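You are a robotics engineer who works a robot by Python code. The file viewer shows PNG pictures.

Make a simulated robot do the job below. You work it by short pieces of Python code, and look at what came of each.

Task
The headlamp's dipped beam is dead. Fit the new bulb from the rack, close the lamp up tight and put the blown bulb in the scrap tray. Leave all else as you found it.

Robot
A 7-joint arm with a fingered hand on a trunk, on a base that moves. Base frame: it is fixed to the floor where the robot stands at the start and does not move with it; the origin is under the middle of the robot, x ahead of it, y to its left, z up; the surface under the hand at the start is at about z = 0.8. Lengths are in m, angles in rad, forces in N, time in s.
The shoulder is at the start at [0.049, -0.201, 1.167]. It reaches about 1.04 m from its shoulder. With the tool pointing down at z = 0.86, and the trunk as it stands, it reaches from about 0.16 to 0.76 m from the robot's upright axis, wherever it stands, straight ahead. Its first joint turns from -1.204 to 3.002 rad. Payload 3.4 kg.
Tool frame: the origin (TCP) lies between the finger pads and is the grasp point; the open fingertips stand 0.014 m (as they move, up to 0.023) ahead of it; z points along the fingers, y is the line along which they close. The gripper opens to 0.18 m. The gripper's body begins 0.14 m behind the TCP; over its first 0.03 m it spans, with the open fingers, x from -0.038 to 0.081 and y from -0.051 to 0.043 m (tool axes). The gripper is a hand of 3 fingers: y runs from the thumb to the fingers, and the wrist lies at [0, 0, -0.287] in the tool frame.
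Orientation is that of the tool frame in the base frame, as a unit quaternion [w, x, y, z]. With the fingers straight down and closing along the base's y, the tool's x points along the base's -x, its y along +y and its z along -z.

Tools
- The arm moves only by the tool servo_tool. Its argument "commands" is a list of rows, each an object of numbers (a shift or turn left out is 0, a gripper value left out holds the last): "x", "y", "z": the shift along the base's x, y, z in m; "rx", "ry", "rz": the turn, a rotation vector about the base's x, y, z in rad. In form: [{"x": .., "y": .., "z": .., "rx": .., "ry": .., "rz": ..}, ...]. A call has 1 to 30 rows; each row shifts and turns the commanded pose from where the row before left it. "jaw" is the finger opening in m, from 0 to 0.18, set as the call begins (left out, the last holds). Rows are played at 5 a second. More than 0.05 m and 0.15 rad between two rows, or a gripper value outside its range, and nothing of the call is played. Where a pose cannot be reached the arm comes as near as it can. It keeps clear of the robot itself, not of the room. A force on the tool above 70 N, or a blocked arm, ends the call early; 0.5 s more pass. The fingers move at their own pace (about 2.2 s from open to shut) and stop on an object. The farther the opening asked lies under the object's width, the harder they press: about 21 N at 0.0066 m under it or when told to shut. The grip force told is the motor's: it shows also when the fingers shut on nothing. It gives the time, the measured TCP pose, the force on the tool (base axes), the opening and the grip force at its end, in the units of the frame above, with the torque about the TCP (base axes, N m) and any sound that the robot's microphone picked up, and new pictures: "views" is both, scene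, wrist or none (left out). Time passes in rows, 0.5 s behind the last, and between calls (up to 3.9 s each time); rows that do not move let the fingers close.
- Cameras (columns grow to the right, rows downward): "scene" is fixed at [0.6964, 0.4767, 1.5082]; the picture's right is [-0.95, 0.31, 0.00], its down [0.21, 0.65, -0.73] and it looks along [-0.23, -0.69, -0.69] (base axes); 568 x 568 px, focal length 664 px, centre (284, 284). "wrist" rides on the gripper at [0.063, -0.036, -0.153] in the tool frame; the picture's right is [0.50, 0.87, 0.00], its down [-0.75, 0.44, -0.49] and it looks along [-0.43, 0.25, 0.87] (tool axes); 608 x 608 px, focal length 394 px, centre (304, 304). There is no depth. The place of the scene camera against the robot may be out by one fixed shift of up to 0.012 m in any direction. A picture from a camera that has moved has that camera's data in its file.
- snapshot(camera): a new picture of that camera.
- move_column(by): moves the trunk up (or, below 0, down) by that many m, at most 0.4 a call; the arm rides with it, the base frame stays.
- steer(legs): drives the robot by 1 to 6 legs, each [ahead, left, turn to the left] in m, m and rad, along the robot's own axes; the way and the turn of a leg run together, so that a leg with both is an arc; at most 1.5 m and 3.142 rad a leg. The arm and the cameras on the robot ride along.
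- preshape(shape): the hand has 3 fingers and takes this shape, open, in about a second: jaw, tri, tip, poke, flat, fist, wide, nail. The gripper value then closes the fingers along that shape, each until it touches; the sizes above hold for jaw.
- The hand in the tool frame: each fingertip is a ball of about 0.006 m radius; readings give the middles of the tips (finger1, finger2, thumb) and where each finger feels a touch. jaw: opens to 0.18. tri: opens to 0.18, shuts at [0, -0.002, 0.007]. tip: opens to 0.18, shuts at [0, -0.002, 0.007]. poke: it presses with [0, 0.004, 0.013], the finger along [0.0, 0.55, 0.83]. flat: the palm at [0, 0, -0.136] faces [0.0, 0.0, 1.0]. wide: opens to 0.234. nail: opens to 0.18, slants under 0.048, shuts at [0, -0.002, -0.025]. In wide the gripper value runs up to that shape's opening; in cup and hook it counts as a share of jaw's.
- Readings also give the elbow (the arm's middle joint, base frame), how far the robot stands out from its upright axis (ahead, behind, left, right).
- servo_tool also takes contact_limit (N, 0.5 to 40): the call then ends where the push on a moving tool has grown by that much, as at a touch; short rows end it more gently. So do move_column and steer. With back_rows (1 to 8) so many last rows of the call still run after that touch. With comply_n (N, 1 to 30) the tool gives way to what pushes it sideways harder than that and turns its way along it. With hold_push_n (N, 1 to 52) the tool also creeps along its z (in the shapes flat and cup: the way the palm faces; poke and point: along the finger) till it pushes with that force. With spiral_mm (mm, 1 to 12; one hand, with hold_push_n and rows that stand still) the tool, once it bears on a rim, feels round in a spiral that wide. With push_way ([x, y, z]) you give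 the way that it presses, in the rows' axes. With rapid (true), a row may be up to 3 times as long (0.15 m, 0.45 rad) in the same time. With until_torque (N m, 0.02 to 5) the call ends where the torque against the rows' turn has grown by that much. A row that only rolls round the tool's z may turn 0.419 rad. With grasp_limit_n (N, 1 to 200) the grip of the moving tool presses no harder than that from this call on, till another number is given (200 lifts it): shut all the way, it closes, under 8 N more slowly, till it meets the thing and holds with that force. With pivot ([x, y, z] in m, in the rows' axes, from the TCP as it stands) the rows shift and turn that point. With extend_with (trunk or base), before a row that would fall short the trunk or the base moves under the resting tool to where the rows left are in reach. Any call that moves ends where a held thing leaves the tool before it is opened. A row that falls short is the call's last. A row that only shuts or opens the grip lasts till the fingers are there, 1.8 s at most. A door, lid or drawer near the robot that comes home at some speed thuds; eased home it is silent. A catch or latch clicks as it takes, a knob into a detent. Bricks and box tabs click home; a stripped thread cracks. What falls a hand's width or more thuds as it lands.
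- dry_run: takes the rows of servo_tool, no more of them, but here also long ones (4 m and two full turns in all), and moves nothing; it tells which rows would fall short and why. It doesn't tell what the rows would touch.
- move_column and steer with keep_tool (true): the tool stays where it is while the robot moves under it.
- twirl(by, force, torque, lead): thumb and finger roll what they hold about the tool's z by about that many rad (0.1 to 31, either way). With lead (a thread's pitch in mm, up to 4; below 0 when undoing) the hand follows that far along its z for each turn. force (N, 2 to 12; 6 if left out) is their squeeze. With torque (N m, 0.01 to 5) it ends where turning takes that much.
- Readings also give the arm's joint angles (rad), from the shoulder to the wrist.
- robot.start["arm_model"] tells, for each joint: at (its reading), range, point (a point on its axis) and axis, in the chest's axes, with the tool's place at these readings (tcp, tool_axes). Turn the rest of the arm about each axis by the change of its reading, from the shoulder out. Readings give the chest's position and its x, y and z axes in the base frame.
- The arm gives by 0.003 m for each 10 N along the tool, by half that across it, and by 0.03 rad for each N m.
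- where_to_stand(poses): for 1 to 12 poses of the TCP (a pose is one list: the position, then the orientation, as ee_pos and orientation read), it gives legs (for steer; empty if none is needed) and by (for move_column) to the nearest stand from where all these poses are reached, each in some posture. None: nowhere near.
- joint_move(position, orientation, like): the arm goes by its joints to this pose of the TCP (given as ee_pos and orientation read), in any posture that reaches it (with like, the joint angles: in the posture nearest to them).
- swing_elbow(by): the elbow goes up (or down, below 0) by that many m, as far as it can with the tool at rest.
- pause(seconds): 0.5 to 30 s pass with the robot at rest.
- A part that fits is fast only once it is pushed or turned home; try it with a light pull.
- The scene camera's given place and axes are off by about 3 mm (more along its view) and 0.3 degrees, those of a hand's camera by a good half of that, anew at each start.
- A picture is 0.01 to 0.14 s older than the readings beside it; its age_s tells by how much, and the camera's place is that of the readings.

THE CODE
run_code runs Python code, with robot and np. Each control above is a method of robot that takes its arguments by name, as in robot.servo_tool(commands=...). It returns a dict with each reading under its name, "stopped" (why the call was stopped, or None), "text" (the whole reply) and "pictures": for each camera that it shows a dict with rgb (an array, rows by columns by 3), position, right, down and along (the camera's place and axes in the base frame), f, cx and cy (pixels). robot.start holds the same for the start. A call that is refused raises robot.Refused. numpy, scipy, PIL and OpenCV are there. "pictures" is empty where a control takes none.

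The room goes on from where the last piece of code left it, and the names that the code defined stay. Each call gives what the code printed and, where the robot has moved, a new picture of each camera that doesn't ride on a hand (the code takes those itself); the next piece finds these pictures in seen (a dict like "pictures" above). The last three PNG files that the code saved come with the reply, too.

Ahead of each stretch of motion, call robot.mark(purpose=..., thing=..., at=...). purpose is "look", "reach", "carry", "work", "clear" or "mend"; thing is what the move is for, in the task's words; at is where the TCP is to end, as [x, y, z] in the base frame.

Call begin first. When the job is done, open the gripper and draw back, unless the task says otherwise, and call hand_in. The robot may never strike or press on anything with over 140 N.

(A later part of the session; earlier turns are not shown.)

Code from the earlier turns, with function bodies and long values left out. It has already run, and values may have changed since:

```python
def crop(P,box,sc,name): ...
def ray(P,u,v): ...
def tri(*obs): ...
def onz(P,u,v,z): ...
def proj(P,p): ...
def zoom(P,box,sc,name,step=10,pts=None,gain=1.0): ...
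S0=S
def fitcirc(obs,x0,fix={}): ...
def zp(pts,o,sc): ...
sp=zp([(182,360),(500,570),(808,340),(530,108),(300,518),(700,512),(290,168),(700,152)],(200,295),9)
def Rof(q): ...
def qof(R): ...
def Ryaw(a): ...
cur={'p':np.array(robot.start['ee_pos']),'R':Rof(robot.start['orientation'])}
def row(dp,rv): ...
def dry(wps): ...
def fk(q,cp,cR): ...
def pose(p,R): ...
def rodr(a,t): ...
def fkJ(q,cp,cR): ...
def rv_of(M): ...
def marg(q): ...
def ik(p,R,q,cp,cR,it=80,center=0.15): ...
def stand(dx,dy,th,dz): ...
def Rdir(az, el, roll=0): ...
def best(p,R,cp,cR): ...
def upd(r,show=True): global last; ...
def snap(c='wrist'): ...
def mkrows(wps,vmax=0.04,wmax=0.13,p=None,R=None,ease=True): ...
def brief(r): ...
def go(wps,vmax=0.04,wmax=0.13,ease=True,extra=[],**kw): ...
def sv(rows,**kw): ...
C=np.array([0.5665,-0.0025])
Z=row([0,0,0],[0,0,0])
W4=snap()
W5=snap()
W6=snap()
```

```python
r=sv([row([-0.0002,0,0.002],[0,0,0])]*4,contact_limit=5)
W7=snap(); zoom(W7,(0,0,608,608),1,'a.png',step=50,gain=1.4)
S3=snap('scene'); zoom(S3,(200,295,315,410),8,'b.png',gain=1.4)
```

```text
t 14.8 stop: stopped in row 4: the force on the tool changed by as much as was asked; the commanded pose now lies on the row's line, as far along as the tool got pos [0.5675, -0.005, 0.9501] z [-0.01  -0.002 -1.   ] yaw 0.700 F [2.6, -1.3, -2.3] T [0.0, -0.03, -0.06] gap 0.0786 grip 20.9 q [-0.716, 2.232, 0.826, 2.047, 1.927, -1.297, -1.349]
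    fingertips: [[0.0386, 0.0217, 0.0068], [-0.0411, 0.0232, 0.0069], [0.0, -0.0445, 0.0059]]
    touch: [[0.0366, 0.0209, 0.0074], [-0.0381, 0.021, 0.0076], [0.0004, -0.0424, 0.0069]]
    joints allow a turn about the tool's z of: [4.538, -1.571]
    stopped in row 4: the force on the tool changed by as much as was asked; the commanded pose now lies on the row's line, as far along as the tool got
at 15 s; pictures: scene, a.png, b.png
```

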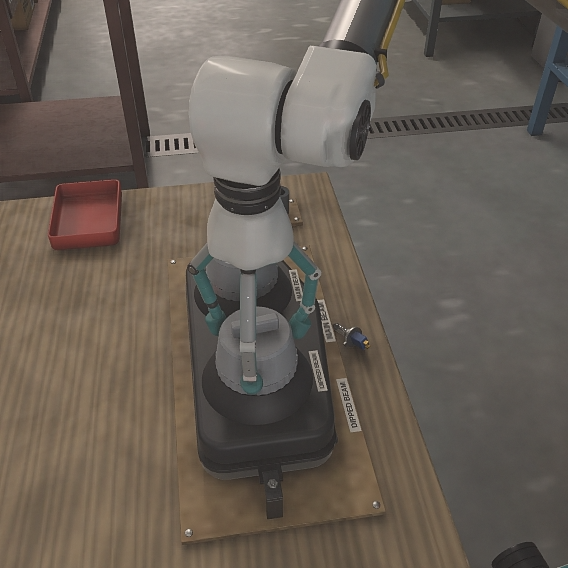

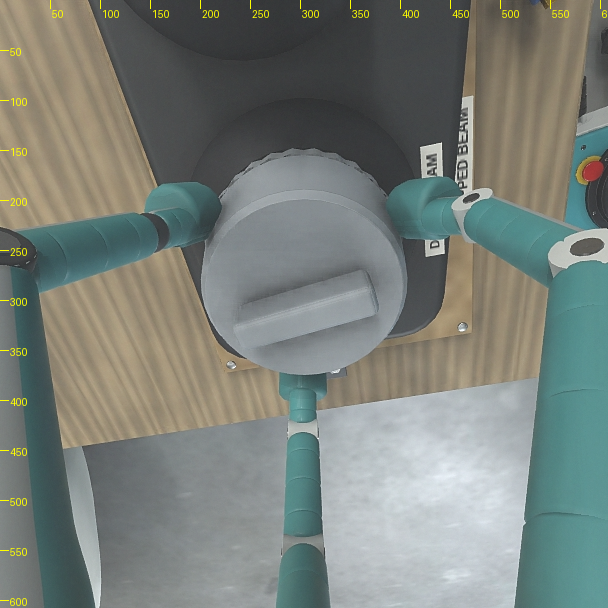

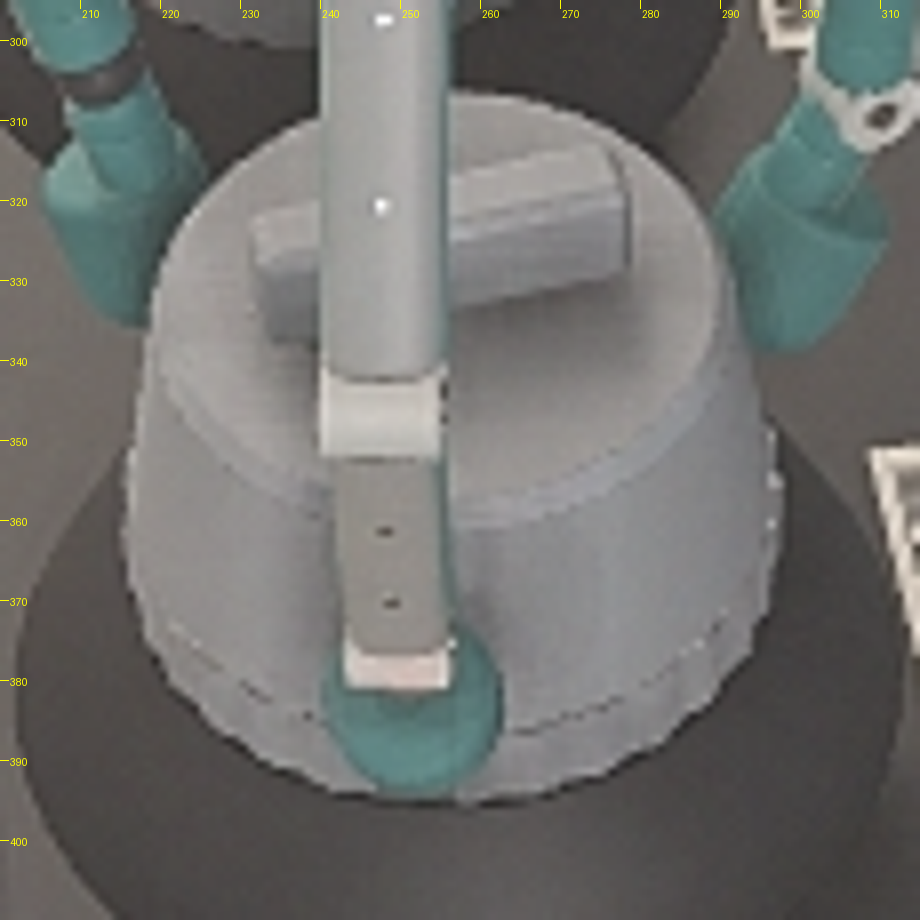

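```python
r=sv([row([-0.00005,0,0.0003],[0,0,0.25])]*6,until_torque=0.6)
r=sv([row([0,0,0.002],[0,0,0])]*3,contact_limit=4)
S4=snap('scene'); zoom(S4,(200,295,315,410),8,'b.png',gain=1.4)
```

```text
t 16.6 stop: None pos [0.568, -0.0049, 0.9507] z [-0.001 -0.002 -1.   ] yaw 2.196 F [6.4, 2.8, -6.3] T [-0.07, -0.01, -0.05] gap 0.0789 grip 20.9 q [-0.787, 2.183, 0.935, 2.059, 1.878, -1.367, -2.819]
    fingertips: [[0.0386, 0.0217, 0.0068], [-0.0403, 0.0215, 0.0069], [-0.001, -0.0462, 0.0059]]
    touch: [[0.0355, 0.02, 0.0082], [-0.0381, 0.0207, 0.0079], [0.0008, -0.0429, 0.0077]]
    joints allow a turn about the tool's z of: [5.934, -0.175]
t 17.7 stop: stopped in row 3: the force on the tool changed by as much as was asked; the commanded pose now lies on the row's line, as far along as the tool got pos [0.5679, -0.0047, 0.9506] z [-0.001 -0.002 -1.   ] yaw 2.197 F [6.4, 0.8, -3.7] T [-0.05, 0.0, -0.05] gap 0.0789 grip 21.3 q [-0.787, 2.183, 0.934, 2.059, 1.878, -1.363, -2.819]
    fingertips: [[0.0386, 0.0217, 0.0068], [-0.0403, 0.0215, 0.0069], [-0.001, -0.0462, 0.0059]]
    touch: [[0.0368, 0.02, 0.0079], [-0.0376, 0.0213, 0.0086], [0.0008, -0.0423, 0.007]]
    joints allow a turn about the tool's z of: [5.934, -0.175]
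    stopped in row 3: the force on the tool changed by as much as was asked; the commanded pose now lies on the row's line, as far along as the tool got
at 18 s; pictures: scene, b.png
```

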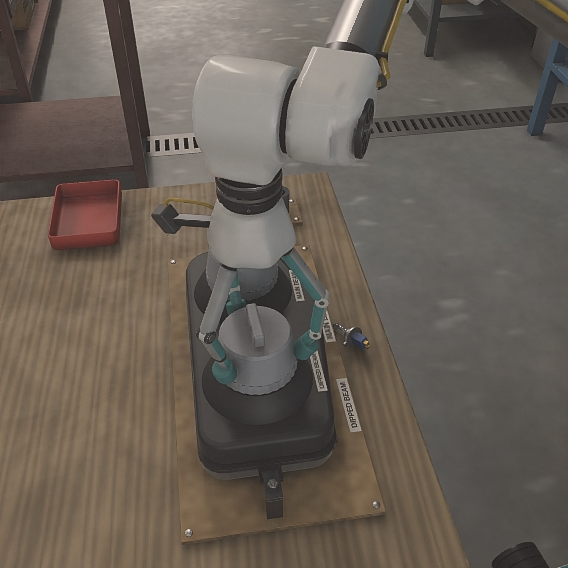

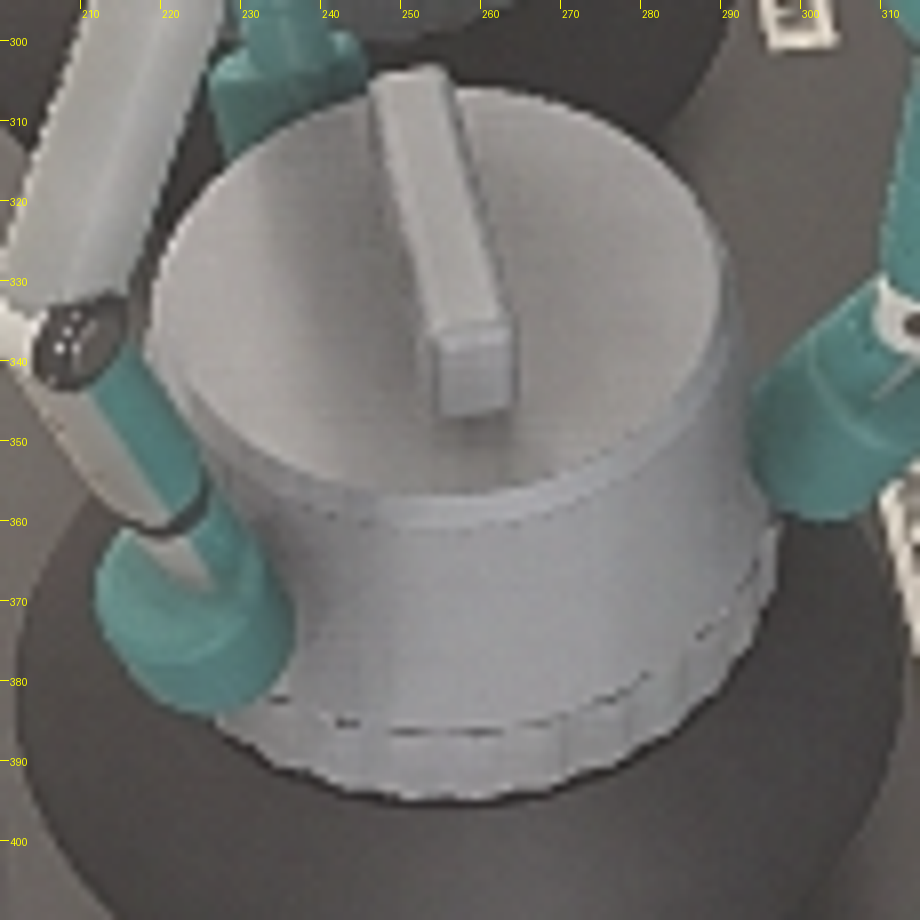

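```python
robot.mark(purpose='work',thing='dipped beam cap',at=[0.5675,-0.004,0.95])
r=sv([Z,Z]+[row([0.0001,0,0],[0,0,-0.4])]*14,jaw=0.102)
```

```text
t 23.3 stop: None pos [0.5666, -0.0051, 0.9504] z [-0.001  0.004 -1.   ] yaw 2.881 F [0.7, -0.3, 0.9] T [-0.01, -0.01, 0.0] gap 0.1023 grip 0.1 q [-0.534, 2.388, 0.565, 2.04, 2.073, -1.107, 2.663]
    fingertips: [[0.0499, 0.0293, 0.0075], [-0.0496, 0.0285, 0.0071], [-0.0002, -0.0571, 0.0074]]
    joints allow a turn about the tool's z of: [0.349, -5.76]
at 23 s; pictures: scene
```

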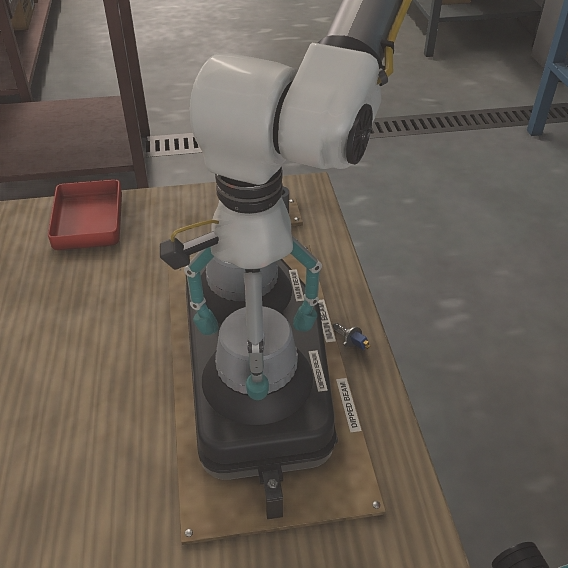

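```python
r=sv([row([0.0005,0.0005,0],[0,0,0]),Z,Z],jaw=0.07)
turned=3.2
for k in range(3):
    z0=cur['p'][2]
    r=sv([row([0,0,0],[0,0,0.3])]*6,hold_push_n=3,push_way=[0,0,1])
    turned+=1.8
    print('turned',turned,'rise',cur['p'][2]-z0)
    if cur['p'][2]-z0>0.004 or r['stopped']: break
S5=snap('scene'); zoom(S5,(190,285,325,420),7,'b.png',gain=1.4)
```

```text
t 24.7 stop: None pos [0.567, -0.0024, 0.9502] z [-0.002  0.    -1.   ] yaw 2.881 F [1.5, 1.2, 0.8] T [-0.07, 0.01, -0.07] gap 0.0786 grip 21.1 q [-0.534, 2.391, 0.567, 2.042, 2.073, -1.105, 2.667]
    mean force: [1.76, 0.76, -0.01]
    fingertips: [[0.0397, 0.024, 0.0072], [-0.0389, 0.0236, 0.0071], [0.0004, -0.0451, 0.0066]]
    touch: [[0.0373, 0.0218, 0.0069], [-0.0361, 0.022, 0.0078], [-0.0002, -0.0424, 0.0067]]
    joints allow a turn about the tool's z of: [0.349, -5.76]
t 26.5 stop: None pos [0.5669, -0.0034, 0.9518] z [ 0.003 -0.    -1.   ] yaw -1.605 F [0.5, -0.7, -0.9] T [0.0, -0.06, -0.08] gap 0.0786 grip 20.8 q [-0.658, 2.26, 0.763, 2.053, 1.953, -1.257, 0.941]
    fingertips: [[0.0397, 0.0224, 0.0076], [-0.0389, 0.0236, 0.0071], [0.0004, -0.0451, 0.0066]]
    touch: [[0.0373, 0.0223, 0.0086], [-0.0355, 0.0225, 0.007], [-0.0004, -0.0423, 0.007]]
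    joints allow a turn about the tool's z of: [2.269, -4.014]
turned 5.0 rise 0.0015999999999999348
t 28.3 stop: None pos [0.5663, -0.0038, 0.9532] z [-0.     0.004 -1.   ] yaw 0.200 F [1.5, -1.7, -0.7] T [-0.03, -0.03, 0.02] gap 0.0786 grip 21.0 q [-0.75, 2.201, 0.897, 2.049, 1.908, -1.342, -0.838]
    fingertips: [[0.0397, 0.0224, 0.0076], [-0.0389, 0.0236, 0.0071], [0.0004, -0.0451, 0.0066]]
    touch: [[0.0371, 0.0211, 0.0073], [-0.0364, 0.0224, 0.0062], [-0.0001, -0.0414, 0.0074]]
    joints allow a turn about the tool's z of: [4.014, -2.094]
turned 6.8 rise 0.0014000000000000679
t 30.4 stop: None pos [0.5666, -0.0042, 0.9601] z [-0.003 -0.005 -1.   ] yaw 1.998 F [0.3, 0.2, -0.7] T [0.02, 0.02, -0.02] gap 0.0783 grip 21.0 q [-0.81, 2.173, 0.993, 2.051, 1.878, -1.41, -2.616]
    fingertips: [[0.0399, 0.0242, 0.0066], [-0.0383, 0.0242, 0.0078], [0.0004, -0.0451, 0.0066]]
    touch: [[0.0368, 0.022, 0.0077], [-0.0357, 0.0233, 0.0068], [0.0009, -0.0417, 0.0078]]
    joints allow a turn about the tool's z of: [5.76, -0.349]
turned 8.6 rise 0.006899999999999906
at 30 s; pictures: scene, b.png
```

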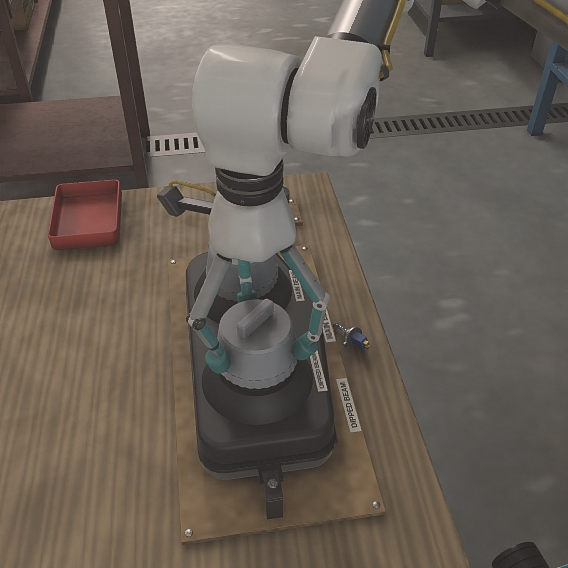

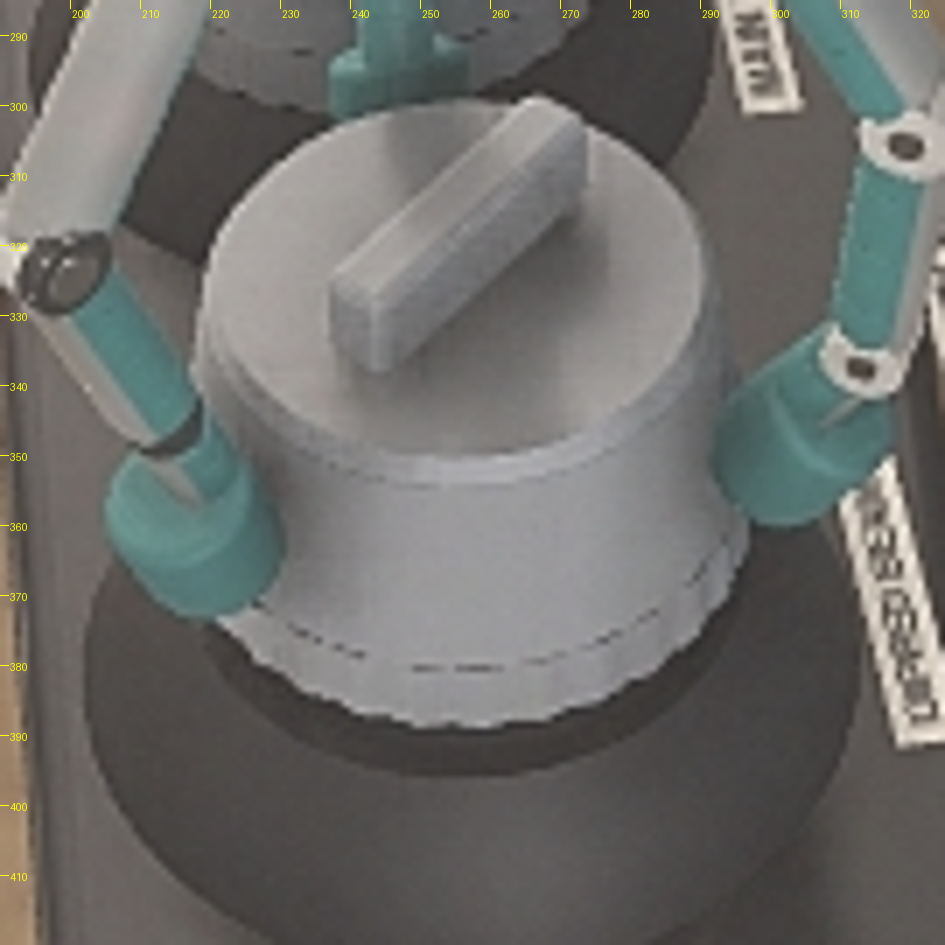

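```python
capfree=dict(p=cur['p'].copy(),R=cur['R'])
W8=snap()
for pk,yw in (((0.745,-0.07),1.2),((0.73,-0.15),1.2),((0.72,-0.2),1.2),((0.53,-0.40),0.8)):
    print(pk,dry([((*cur['p'][:2],1.04),Ryaw(1.998)),((*pk,1.02),Ryaw(yw)),((*pk,0.836),Ryaw(yw))])['text'].split('\n')[0])
```

```text
(0.745, -0.07) every row is in reach
(0.73, -0.15) every row is in reach
(0.72, -0.2) every row is in reach
(0.53, -0.4) every row is in reach
at 30 s; pictures: scene
```

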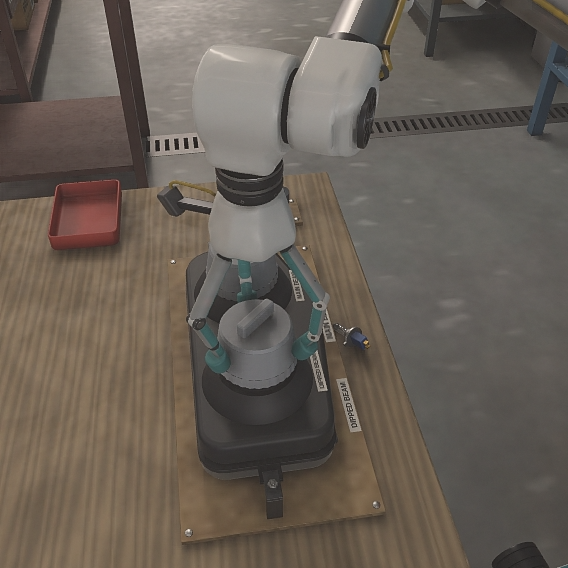

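```python
PK=np.array([0.745,-0.07])
robot.mark(purpose='carry',thing='dipped beam cap',at=[*PK,0.835])
x,y=cur['p'][:2]
r=go([((x,y,1.015),Ryaw(1.998)),((x+0.02,y-0.005,1.035),Ryaw(1.95)),((0.70,-0.055,1.025),Ryaw(1.6)),((0.74,-0.068,0.96),Ryaw(1.4)),((*PK,0.85),Ryaw(1.3))],vmax=0.03)
S6=snap('scene'); zoom(S6,(200,315,315,430),9,'a.png',gain=1.7)
r=sv([row([0,0,-0.004],[0,0,0])]*7,contact_limit=3)
```

```text
t 34.1 stop: None pos [0.7456, -0.0692, 0.8501] z [ 0.006  0.002 -1.   ] yaw 1.303 F [0.2, -0.1, -1.7] T [-0.02, 0.01, 0.03] gap 0.0782 grip 20.3 q [-1.168, 2.505, 0.92, 1.258, 1.963, -1.22, -2.4]
    fingertips: [[0.0389, 0.0248, 0.0062], [-0.0383, 0.0242, 0.0078], [0.0004, -0.0451, 0.0066]]
    touch: [[0.0374, 0.022, 0.0067], [-0.0358, 0.0222, 0.0077], [0.0, -0.0418, 0.0066]]
    joints allow a turn about the tool's z of: [5.411, -0.524]
t 35.7 stop: stopped in row 6: the force on the tool changed by as much as was asked; the commanded pose now lies on the row's line, as far along as the tool got pos [0.744, -0.0692, 0.8368] z [ 0.005  0.004 -1.   ] yaw 1.303 F [0.3, 0.7, 0.0] T [0.0, 0.05, -0.03] gap 0.0783 grip 21.1 q [-1.159, 2.531, 0.85, 1.25, 2.011, -1.168, -2.417]
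    fingertips: [[0.0389, 0.0248, 0.0062], [-0.0386, 0.0235, 0.0063], [0.0004, -0.0451, 0.0066]]
    touch: [[0.0373, 0.0212, 0.0069], [-0.0352, 0.0215, 0.0072], [-0.0001, -0.0418, 0.0072]]
    joints allow a turn about the tool's z of: [5.411, -0.524]
    stopped in row 6: the force on the tool changed by as much as was asked; the commanded pose now lies on the row's line, as far along as the tool got
at 36 s; pictures: scene, a.png
```

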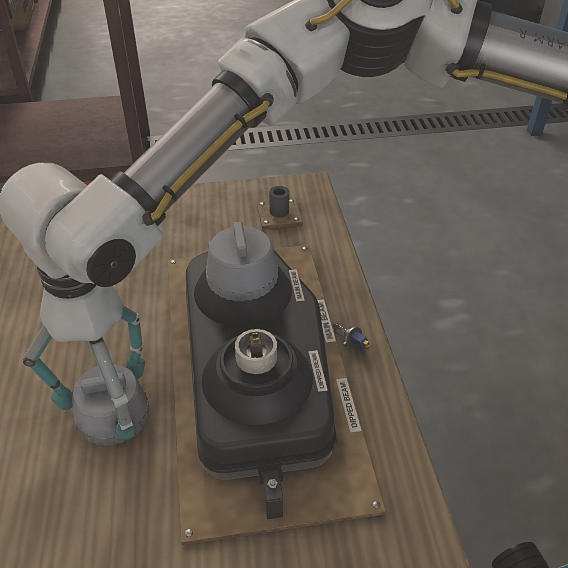

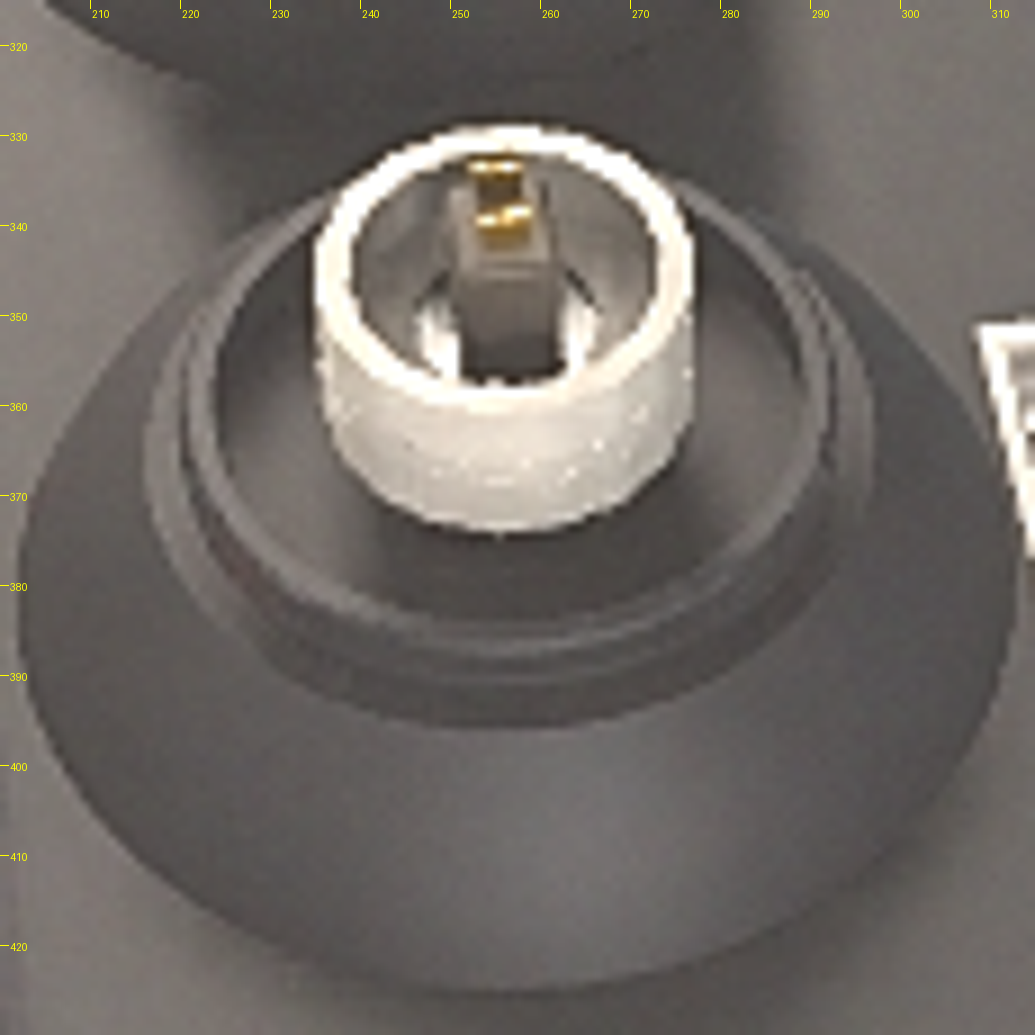

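```python
cappark=dict(p=cur['p'].copy(),R=cur['R']);W9=snap()
robot.mark(purpose='clear',thing='dipped beam cap',at=[*PK,0.92])
rows=[Z,Z]+mkrows([((*cur['p'][:2],0.92),Ryaw(1.3))],vmax=0.035)
r=sv(rows,jaw=0.105)
C=np.array([0.5672,-0.0035])
robot.mark(purpose='reach',thing='retaining ring of the blown bulb',at=[*C,1.0])
wps=[((0.73,-0.064,0.98),Ryaw(0.6)),((0.68,-0.045,1.025),Ryaw(-0.6)),((0.61,-0.02,1.03),Ryaw(-2.0)),((*C,1.0),Ryaw(-3.3))]
print(dry(wps)['text'])
r=go(wps,vmax=0.04,wmax=0.28,rapid=True,jaw=0.075,extra=[Z])
W10=snap(); zoom(W10,(204,120,404,320),6,'a.png',gain=1.3)
```

```text
t 38.4 stop: None pos [0.7459, -0.0701, 0.9208] z [-0.005 -0.004 -1.   ] yaw 1.294 F [0.0, -1.5, 0.9] T [-0.01, 0.0, 0.01] gap 0.1029 grip 0.1 q [-1.031, 2.546, 0.85, 1.222, 2.082, -1.302, -2.44]
    fingertips: [[0.0498, 0.0288, 0.0065], [-0.0502, 0.0292, 0.0071], [-0.0003, -0.0597, 0.0069]]
    joints allow a turn about the tool's z of: [5.411, -0.524]
every row is in reach
fingertips at the last pose, as now bent (base frame): [[0.611, -0.04, 0.992], [0.513, -0.024, 0.993], [0.576, 0.055, 0.993]]
t 42.5 stop: None pos [0.566, -0.0022, 0.9999] z [-0.002  0.    -1.   ] yaw 2.985 F [-0.4, -0.2, -0.9] T [0.01, 0.02, 0.02] gap 0.0749 grip 0.0 q [-0.51, 2.358, 0.661, 2.004, 2.115, -1.239, 2.552]
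    fingertips: [[0.0379, 0.0223, 0.007], [-0.038, 0.0217, 0.0072], [-0.0004, -0.0437, 0.0073]]
    joints allow a turn about the tool's z of: [0.524, -5.585]
at 42 s; pictures: scene, a.png
```

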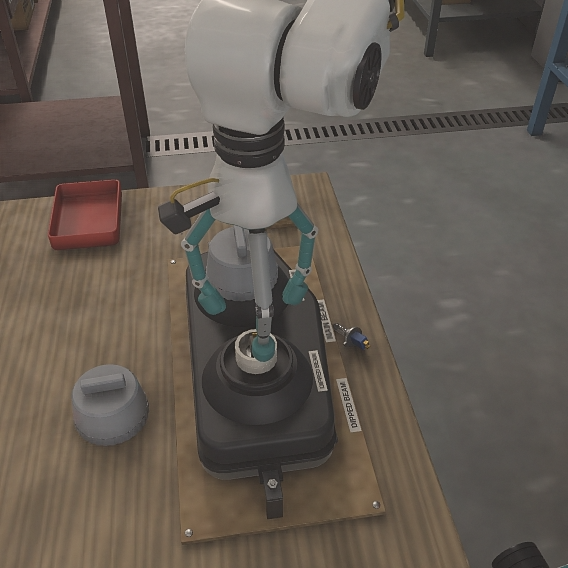

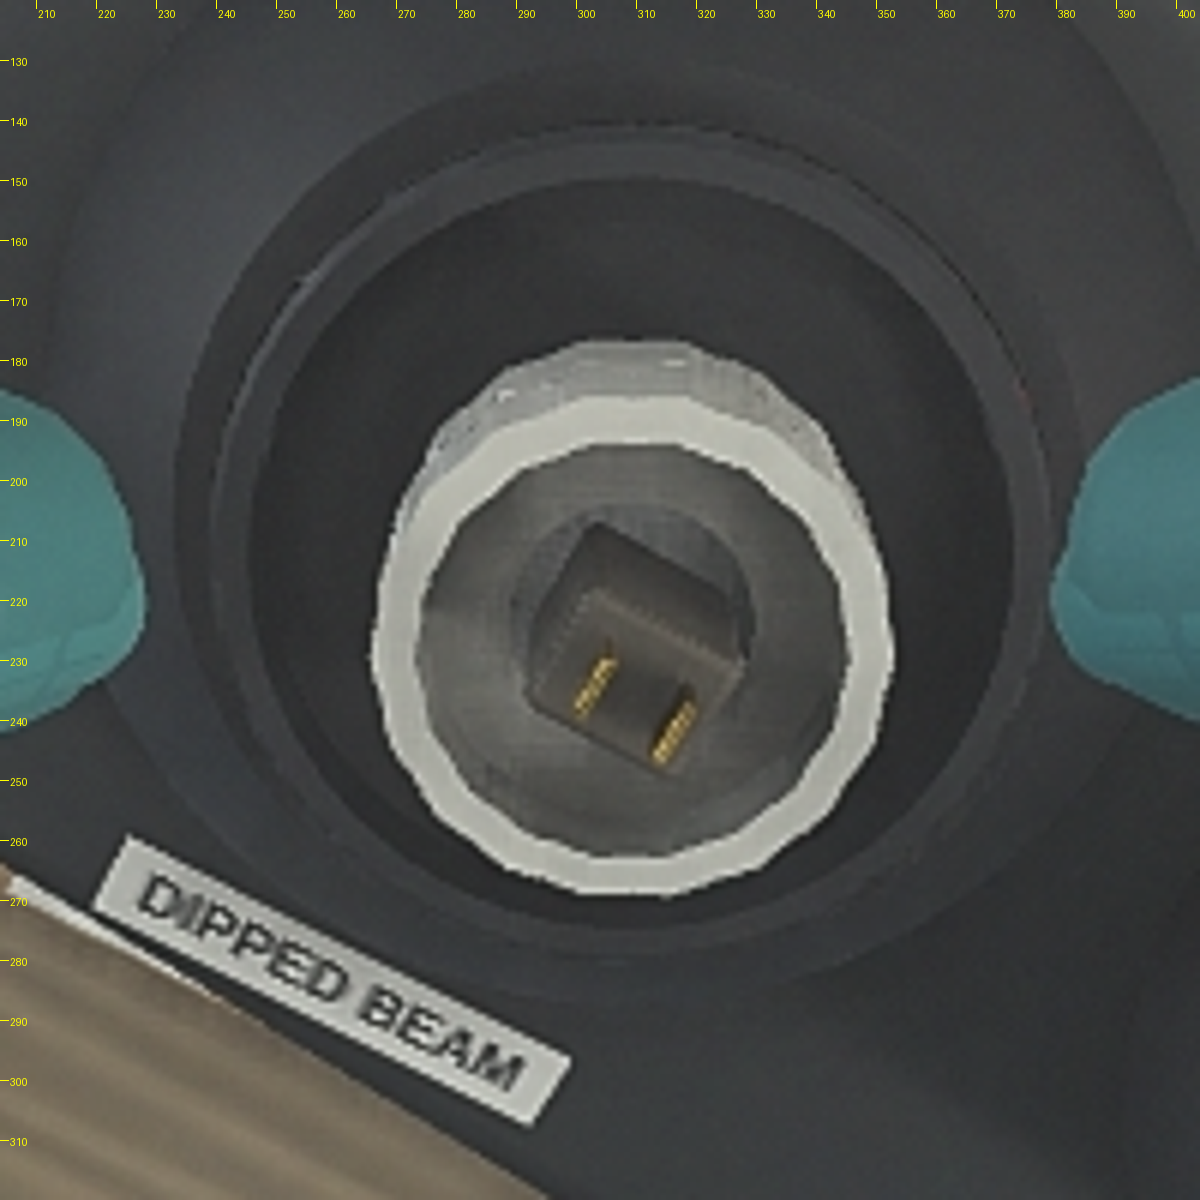

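```python
rw=zp([(372,650),(420,510),(520,425),(635,396),(760,430),(860,520),(893,655),(850,790),(760,868),(635,895),(505,865),(410,780)],(204,120),6)
rs=zp([(313,265),(360,175),(505,124),(640,168),(695,260),(650,360),(505,412),(365,365)],(200,315),9)
# scene camera shift: make the cap-top fit agree with the wrist result
def shifted(P,d): Q=dict(P);Q['position']=P['position']+d;return Q
print('cap by scene at .9685',fitcirc([(S0,sp)],[.57,0,.965,.035],{'z':.9685}))
dS=np.array([0.5667,-0.0028,0])-np.r_[fitcirc([(S0,sp)],[.57,0,.965,.035],{'z':.9685})[0][:2],0];print(dS)
print(fitcirc([(W10,rw),(shifted(S6,dS),rs)],[.567,0,.94,.024]))
for z in (.94,.945,.95): print(fitcirc([(W10,rw)],[.567,0,.94,.024],{'z':z}),fitcirc([(shifted(S6,dS),rs)],[.567,0,.94,.024],{'z':z}))
Sx=shifted(S6,dS)
def zon(P,u,v,xy):
    o,d=ray(P,u,v);t=(np.array(xy)-o[:2])@d[:2]/(d[:2]@d[:2]);return o+t*d
dirS=(Sx['position'][:2]-C);dirS/=np.linalg.norm(dirS)
print('ring bottom',zon(Sx,255.5,374,C+dirS*.0245),'neck top',zon(Sx,255.5,387.3,C+dirS*.041),'neck bottom',zon(Sx,255.5,396,C+dirS*.046))
print('base top centre',zon(Sx,255.7,339.8,C), zon(W10,309.6,233.7,C))
bt=[onz(W10,*p,.954) for p in zp([(597,592),(745,662),(673,775),(528,695)],(204,120),6)];print(np.array(bt),np.mean(bt,0))
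```

```text
cap by scene at .9685 (array([ 0.5714, -0.0038,  0.9685,  0.0383]), np.float64(0.00046420601638018366))
[-0.0047  0.001   0.    ]
(array([ 0.5669, -0.0037,  0.9459,  0.0238]), np.float64(0.0010438571724867007))
(array([ 0.5654, -0.0044,  0.94  ,  0.0245]), np.float64(0.00037144453175452785)) (array([ 0.565 , -0.0088,  0.94  ,  0.0241]), np.float64(0.0004739434547181877))
(array([ 0.567 , -0.0037,  0.945 ,  0.0239]), np.float64(0.00036276992554630516)) (array([ 0.5661, -0.0046,  0.945 ,  0.0239]), np.float64(0.00046977084706046474))
(array([ 0.5686, -0.0031,  0.95  ,  0.0233]), np.float64(0.00035409532396885046)) (array([ 0.5672, -0.0003,  0.95  ,  0.0237]), np.float64(0.00046560229752808796))
ring bottom [0.5746 0.0199 0.9244] neck top [0.5793 0.0357 0.9217] neck bottom [0.581  0.0405 0.9126]
base top centre [ 0.5666 -0.0033  0.9542] [ 0.5672 -0.0036  0.9513]
[[ 0.5746  0.0028  0.954 ]
 [ 0.5734 -0.0116  0.954 ]
 [ 0.5613 -0.0097  0.954 ]
 [ 0.5636  0.0051  0.954 ]] [ 0.5682 -0.0034  0.954 ]
at 42 s; pictures: none, as the robot has not moved
```

```python
C=np.array([0.567,-0.0037])
robot.mark(purpose='reach',thing='retaining ring of the blown bulb',at=[*C,0.9445])
r=go([((*C,0.9445),Ryaw(-3.3))],vmax=0.02,jaw=0.064)
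W11=snap(); zoom(W11,(184,160,424,400),5,'a.png',gain=1.3)
e=np.r_[C,0.9445]-cur['p'];print(e)
robot.mark(purpose='work',thing='retaining ring of the blown bulb',at=[*C,0.9445])
r=sv([row(e*0.5,[0,0,0]),Z,Z],jaw=0.03)
ringgrip=dict(p=cur['p'].copy(),R=cur['R'])
W12=snap(); zoom(W12,(184,160,424,400),5,'b.png',gain=1.3)
```

```text
t 43.7 stop: None pos [0.5649, -0.004, 0.9419] z [-0.004  0.    -1.   ] yaw 2.987 F [0.4, -0.3, 0.4] T [0.01, -0.02, -0.01] gap 0.0631 grip 0.0 q [-0.59, 2.346, 0.618, 2.049, 2.016, -1.138, 2.59]
    fingertips: [[0.0333, 0.0189, 0.008], [-0.0327, 0.0187, 0.0078], [-0.0005, -0.0391, 0.0083]]
    joints allow a turn about the tool's z of: [0.524, -5.585]
[0.0021 0.0003 0.0026]
t 44.8 stop: None pos [0.5669, -0.004, 0.9427] z [-0.006  0.    -1.   ] yaw 2.989 F [-1.2, 1.1, -0.4] T [-0.04, 0.02, 0.02] gap 0.0434 grip 21.0 q [-0.592, 2.347, 0.62, 2.046, 2.018, -1.14, 2.587]
    mean force: [-0.67, 0.59, 0.0]
    fingertips: [[0.0219, 0.0153, 0.0061], [-0.0227, 0.013, 0.0063], [0.0007, -0.0271, 0.0064]]
    touch: [[0.0196, 0.0122, 0.0073], [-0.019, 0.0113, 0.0068], [0.0011, -0.0244, 0.0062]]
    joints allow a turn about the tool's z of: [0.524, -5.585]
at 45 s; pictures: scene, a.png, b.png
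```

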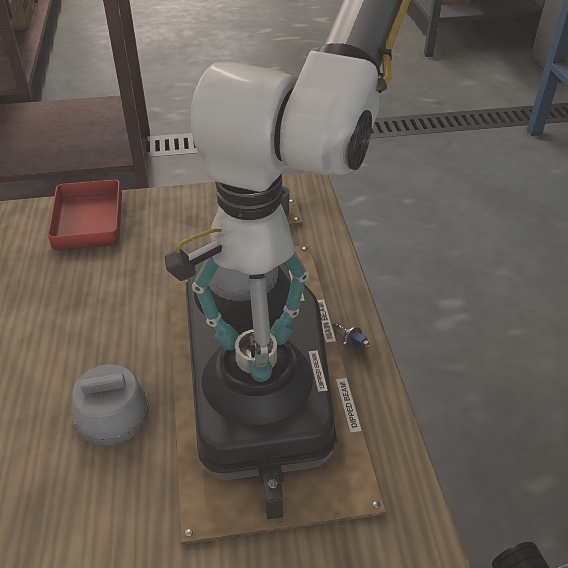

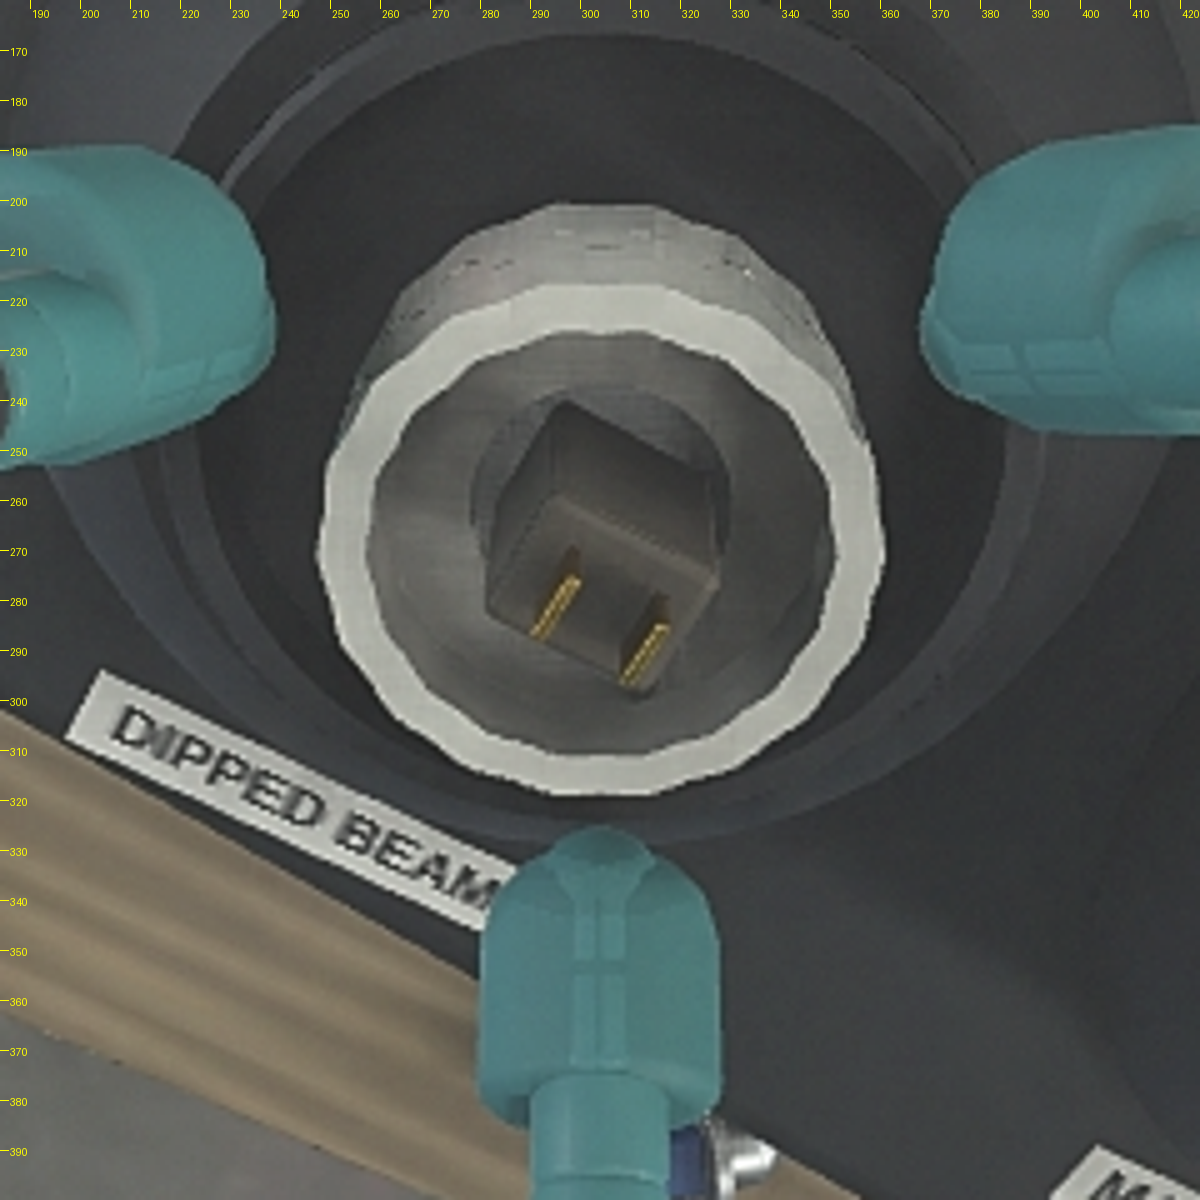

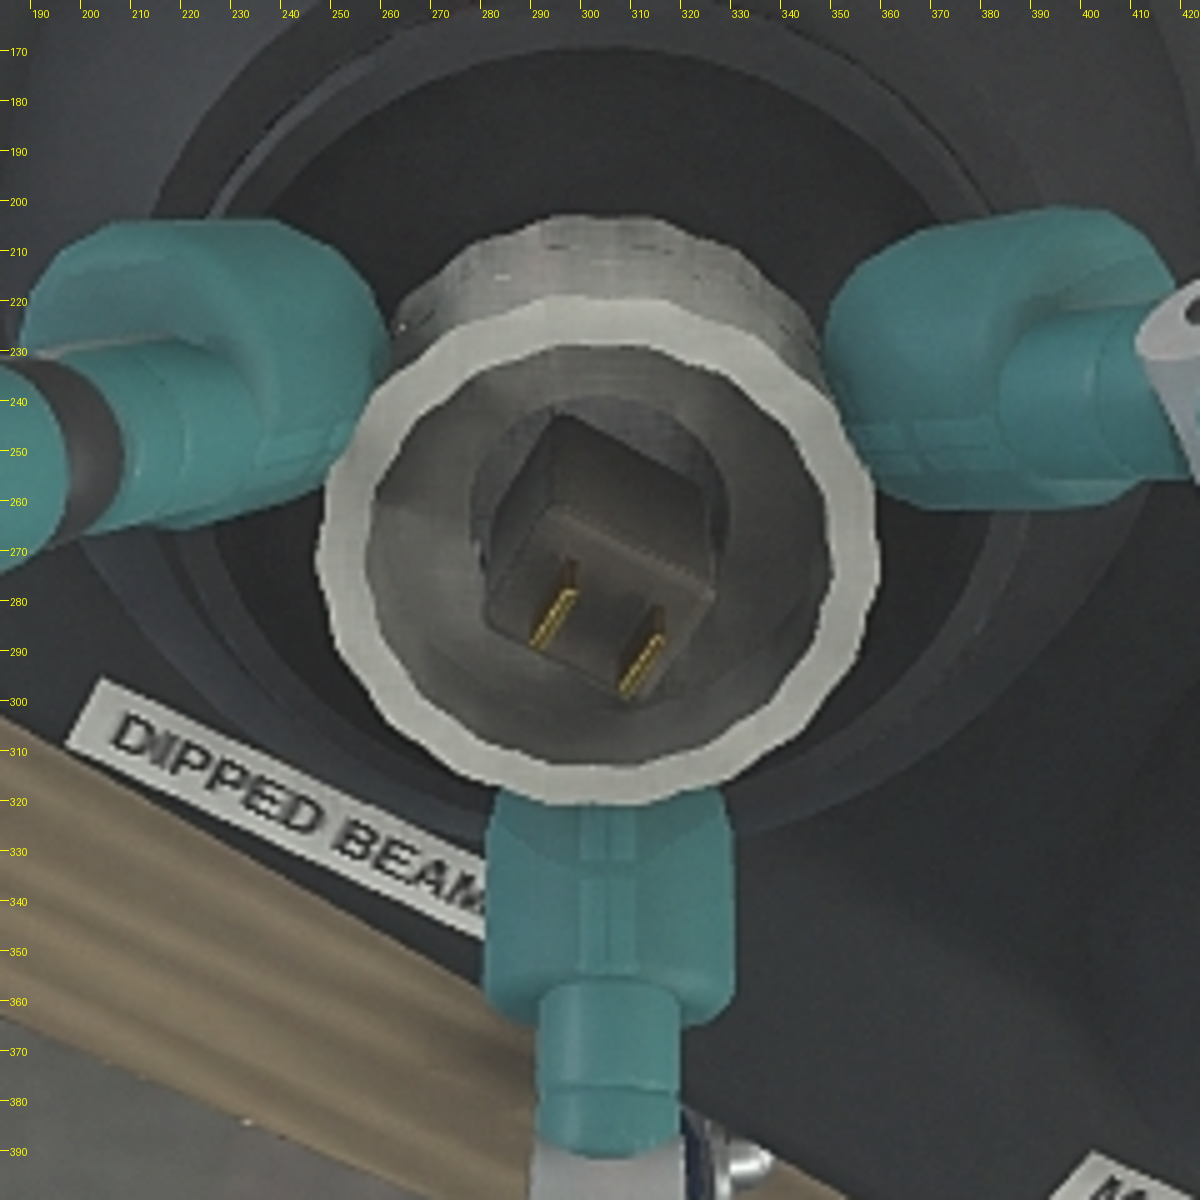

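```python
r=sv([row([0,0,0.00004],[0,0,0.08])]*8,until_torque=0.9)
W13=snap(); zoom(W13,(184,160,424,400),4,'b.png',gain=1.3)
```

```text
t 47.0 stop: None pos [0.5681, -0.0049, 0.9441] z [-0.008 -0.002 -1.   ] yaw -2.659 F [-3.5, -1.4, -0.6] T [-0.06, 0.02, -0.05] gap 0.044 grip 20.9 q [-0.637, 2.306, 0.688, 2.04, 1.981, -1.194, 1.972]
    fingertips: [[0.0227, 0.0125, 0.007], [-0.0227, 0.013, 0.0063], [0.0001, -0.0283, 0.0064]]
    touch: [[0.0201, 0.0117, 0.0068], [-0.0193, 0.0106, 0.0065], [0.001, -0.0247, 0.0058]]
    joints allow a turn about the tool's z of: [1.222, -5.061]
at 47 s; pictures: scene, b.png
```

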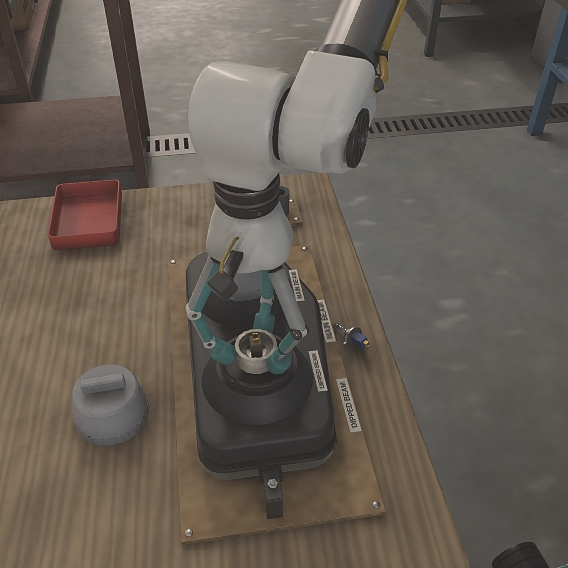

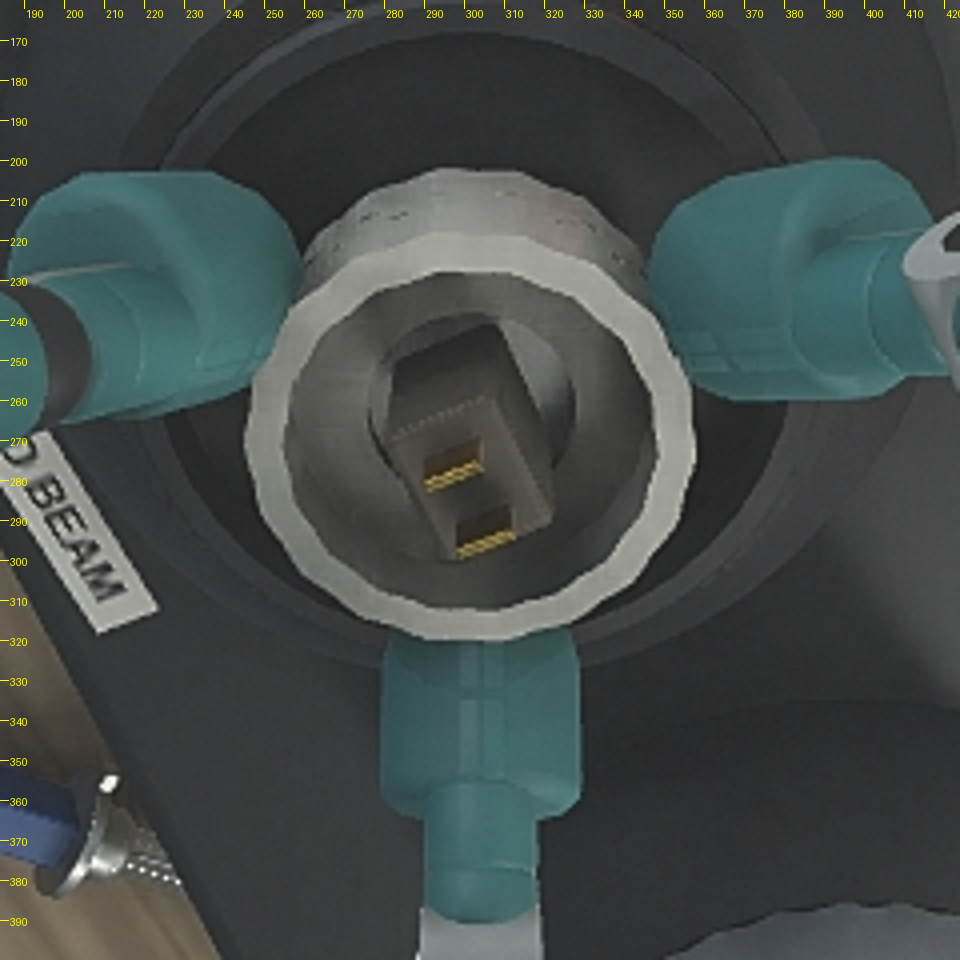

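```python
rturn=0.64
for k in range(3):
    z0=cur['p'][2]
    r=sv([row([-0.0001 if k==0 else 0,0,0],[0,0,0.27])]*6,hold_push_n=2.5,push_way=[0,0,1],until_torque=0.6)
    rturn+=1.62
    print('turned',rturn,'rise',cur['p'][2]-z0)
    if cur['p'][2]-z0>0.004 or r['stopped']: break
W14=snap(); zoom(W14,(184,160,424,400),4,'b.png',gain=1.3)
```

```text
t 48.8 stop: None pos [0.5701, -0.0035, 0.9442] z [-0.002  0.004 -1.   ] yaw -1.033 F [3.8, 1.9, -1.9] T [0.01, -0.04, -0.04] gap 0.0444 grip 20.9 q [-0.728, 2.232, 0.824, 2.047, 1.911, -1.283, 0.386]
    fingertips: [[0.0241, 0.0129, 0.0065], [-0.0211, 0.0127, 0.0063], [0.0001, -0.0283, 0.0064]]
    touch: [[0.0218, 0.0097, 0.0074], [-0.0183, 0.0103, 0.0053], [0.0011, -0.0247, 0.0056]]
    joints allow a turn about the tool's z of: [2.793, -3.316]
turned 2.2600000000000002 rise 9.999999999998899e-05
t 50.9 stop: None pos [0.5685, -0.002, 0.9461] z [-0.002  0.001 -1.   ] yaw 0.587 F [-2.2, 4.7, -1.7] T [0.09, 0.04, -0.05] gap 0.0448 grip 20.9 q [-0.796, 2.19, 0.916, 2.054, 1.873, -1.34, -1.213]
    fingertips: [[0.0228, 0.0143, 0.007], [-0.022, 0.0132, 0.0073], [0.0, -0.0274, 0.0065]]
    touch: [[0.021, 0.0115, 0.0078], [-0.0187, 0.0118, 0.0071], [0.0013, -0.0239, 0.0063]]
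    joints allow a turn about the tool's z of: [4.363, -1.745]
turned 3.8800000000000003 rise 0.0019000000000000128
t 52.7 stop: None pos [0.565, -0.0042, 0.9449] z [ 0.     0.004 -1.   ] yaw 2.205 F [-4.4, 1.7, -2.3] T [0.02, 0.08, -0.05] gap 0.0448 grip 21.2 q [-0.843, 2.162, 0.983, 2.059, 1.85, -1.381, -2.82]
    fingertips: [[0.0213, 0.0134, 0.0069], [-0.0223, 0.012, 0.0067], [-0.0003, -0.0284, 0.0056]]
    touch: [[0.0202, 0.0104, 0.0069], [-0.0193, 0.0092, 0.0074], [0.0009, -0.0248, 0.006]]
    joints allow a turn about the tool's z of: [5.934, -0.175]
turned 5.5 rise -0.0012000000000000899
at 53 s; pictures: scene, b.png
```

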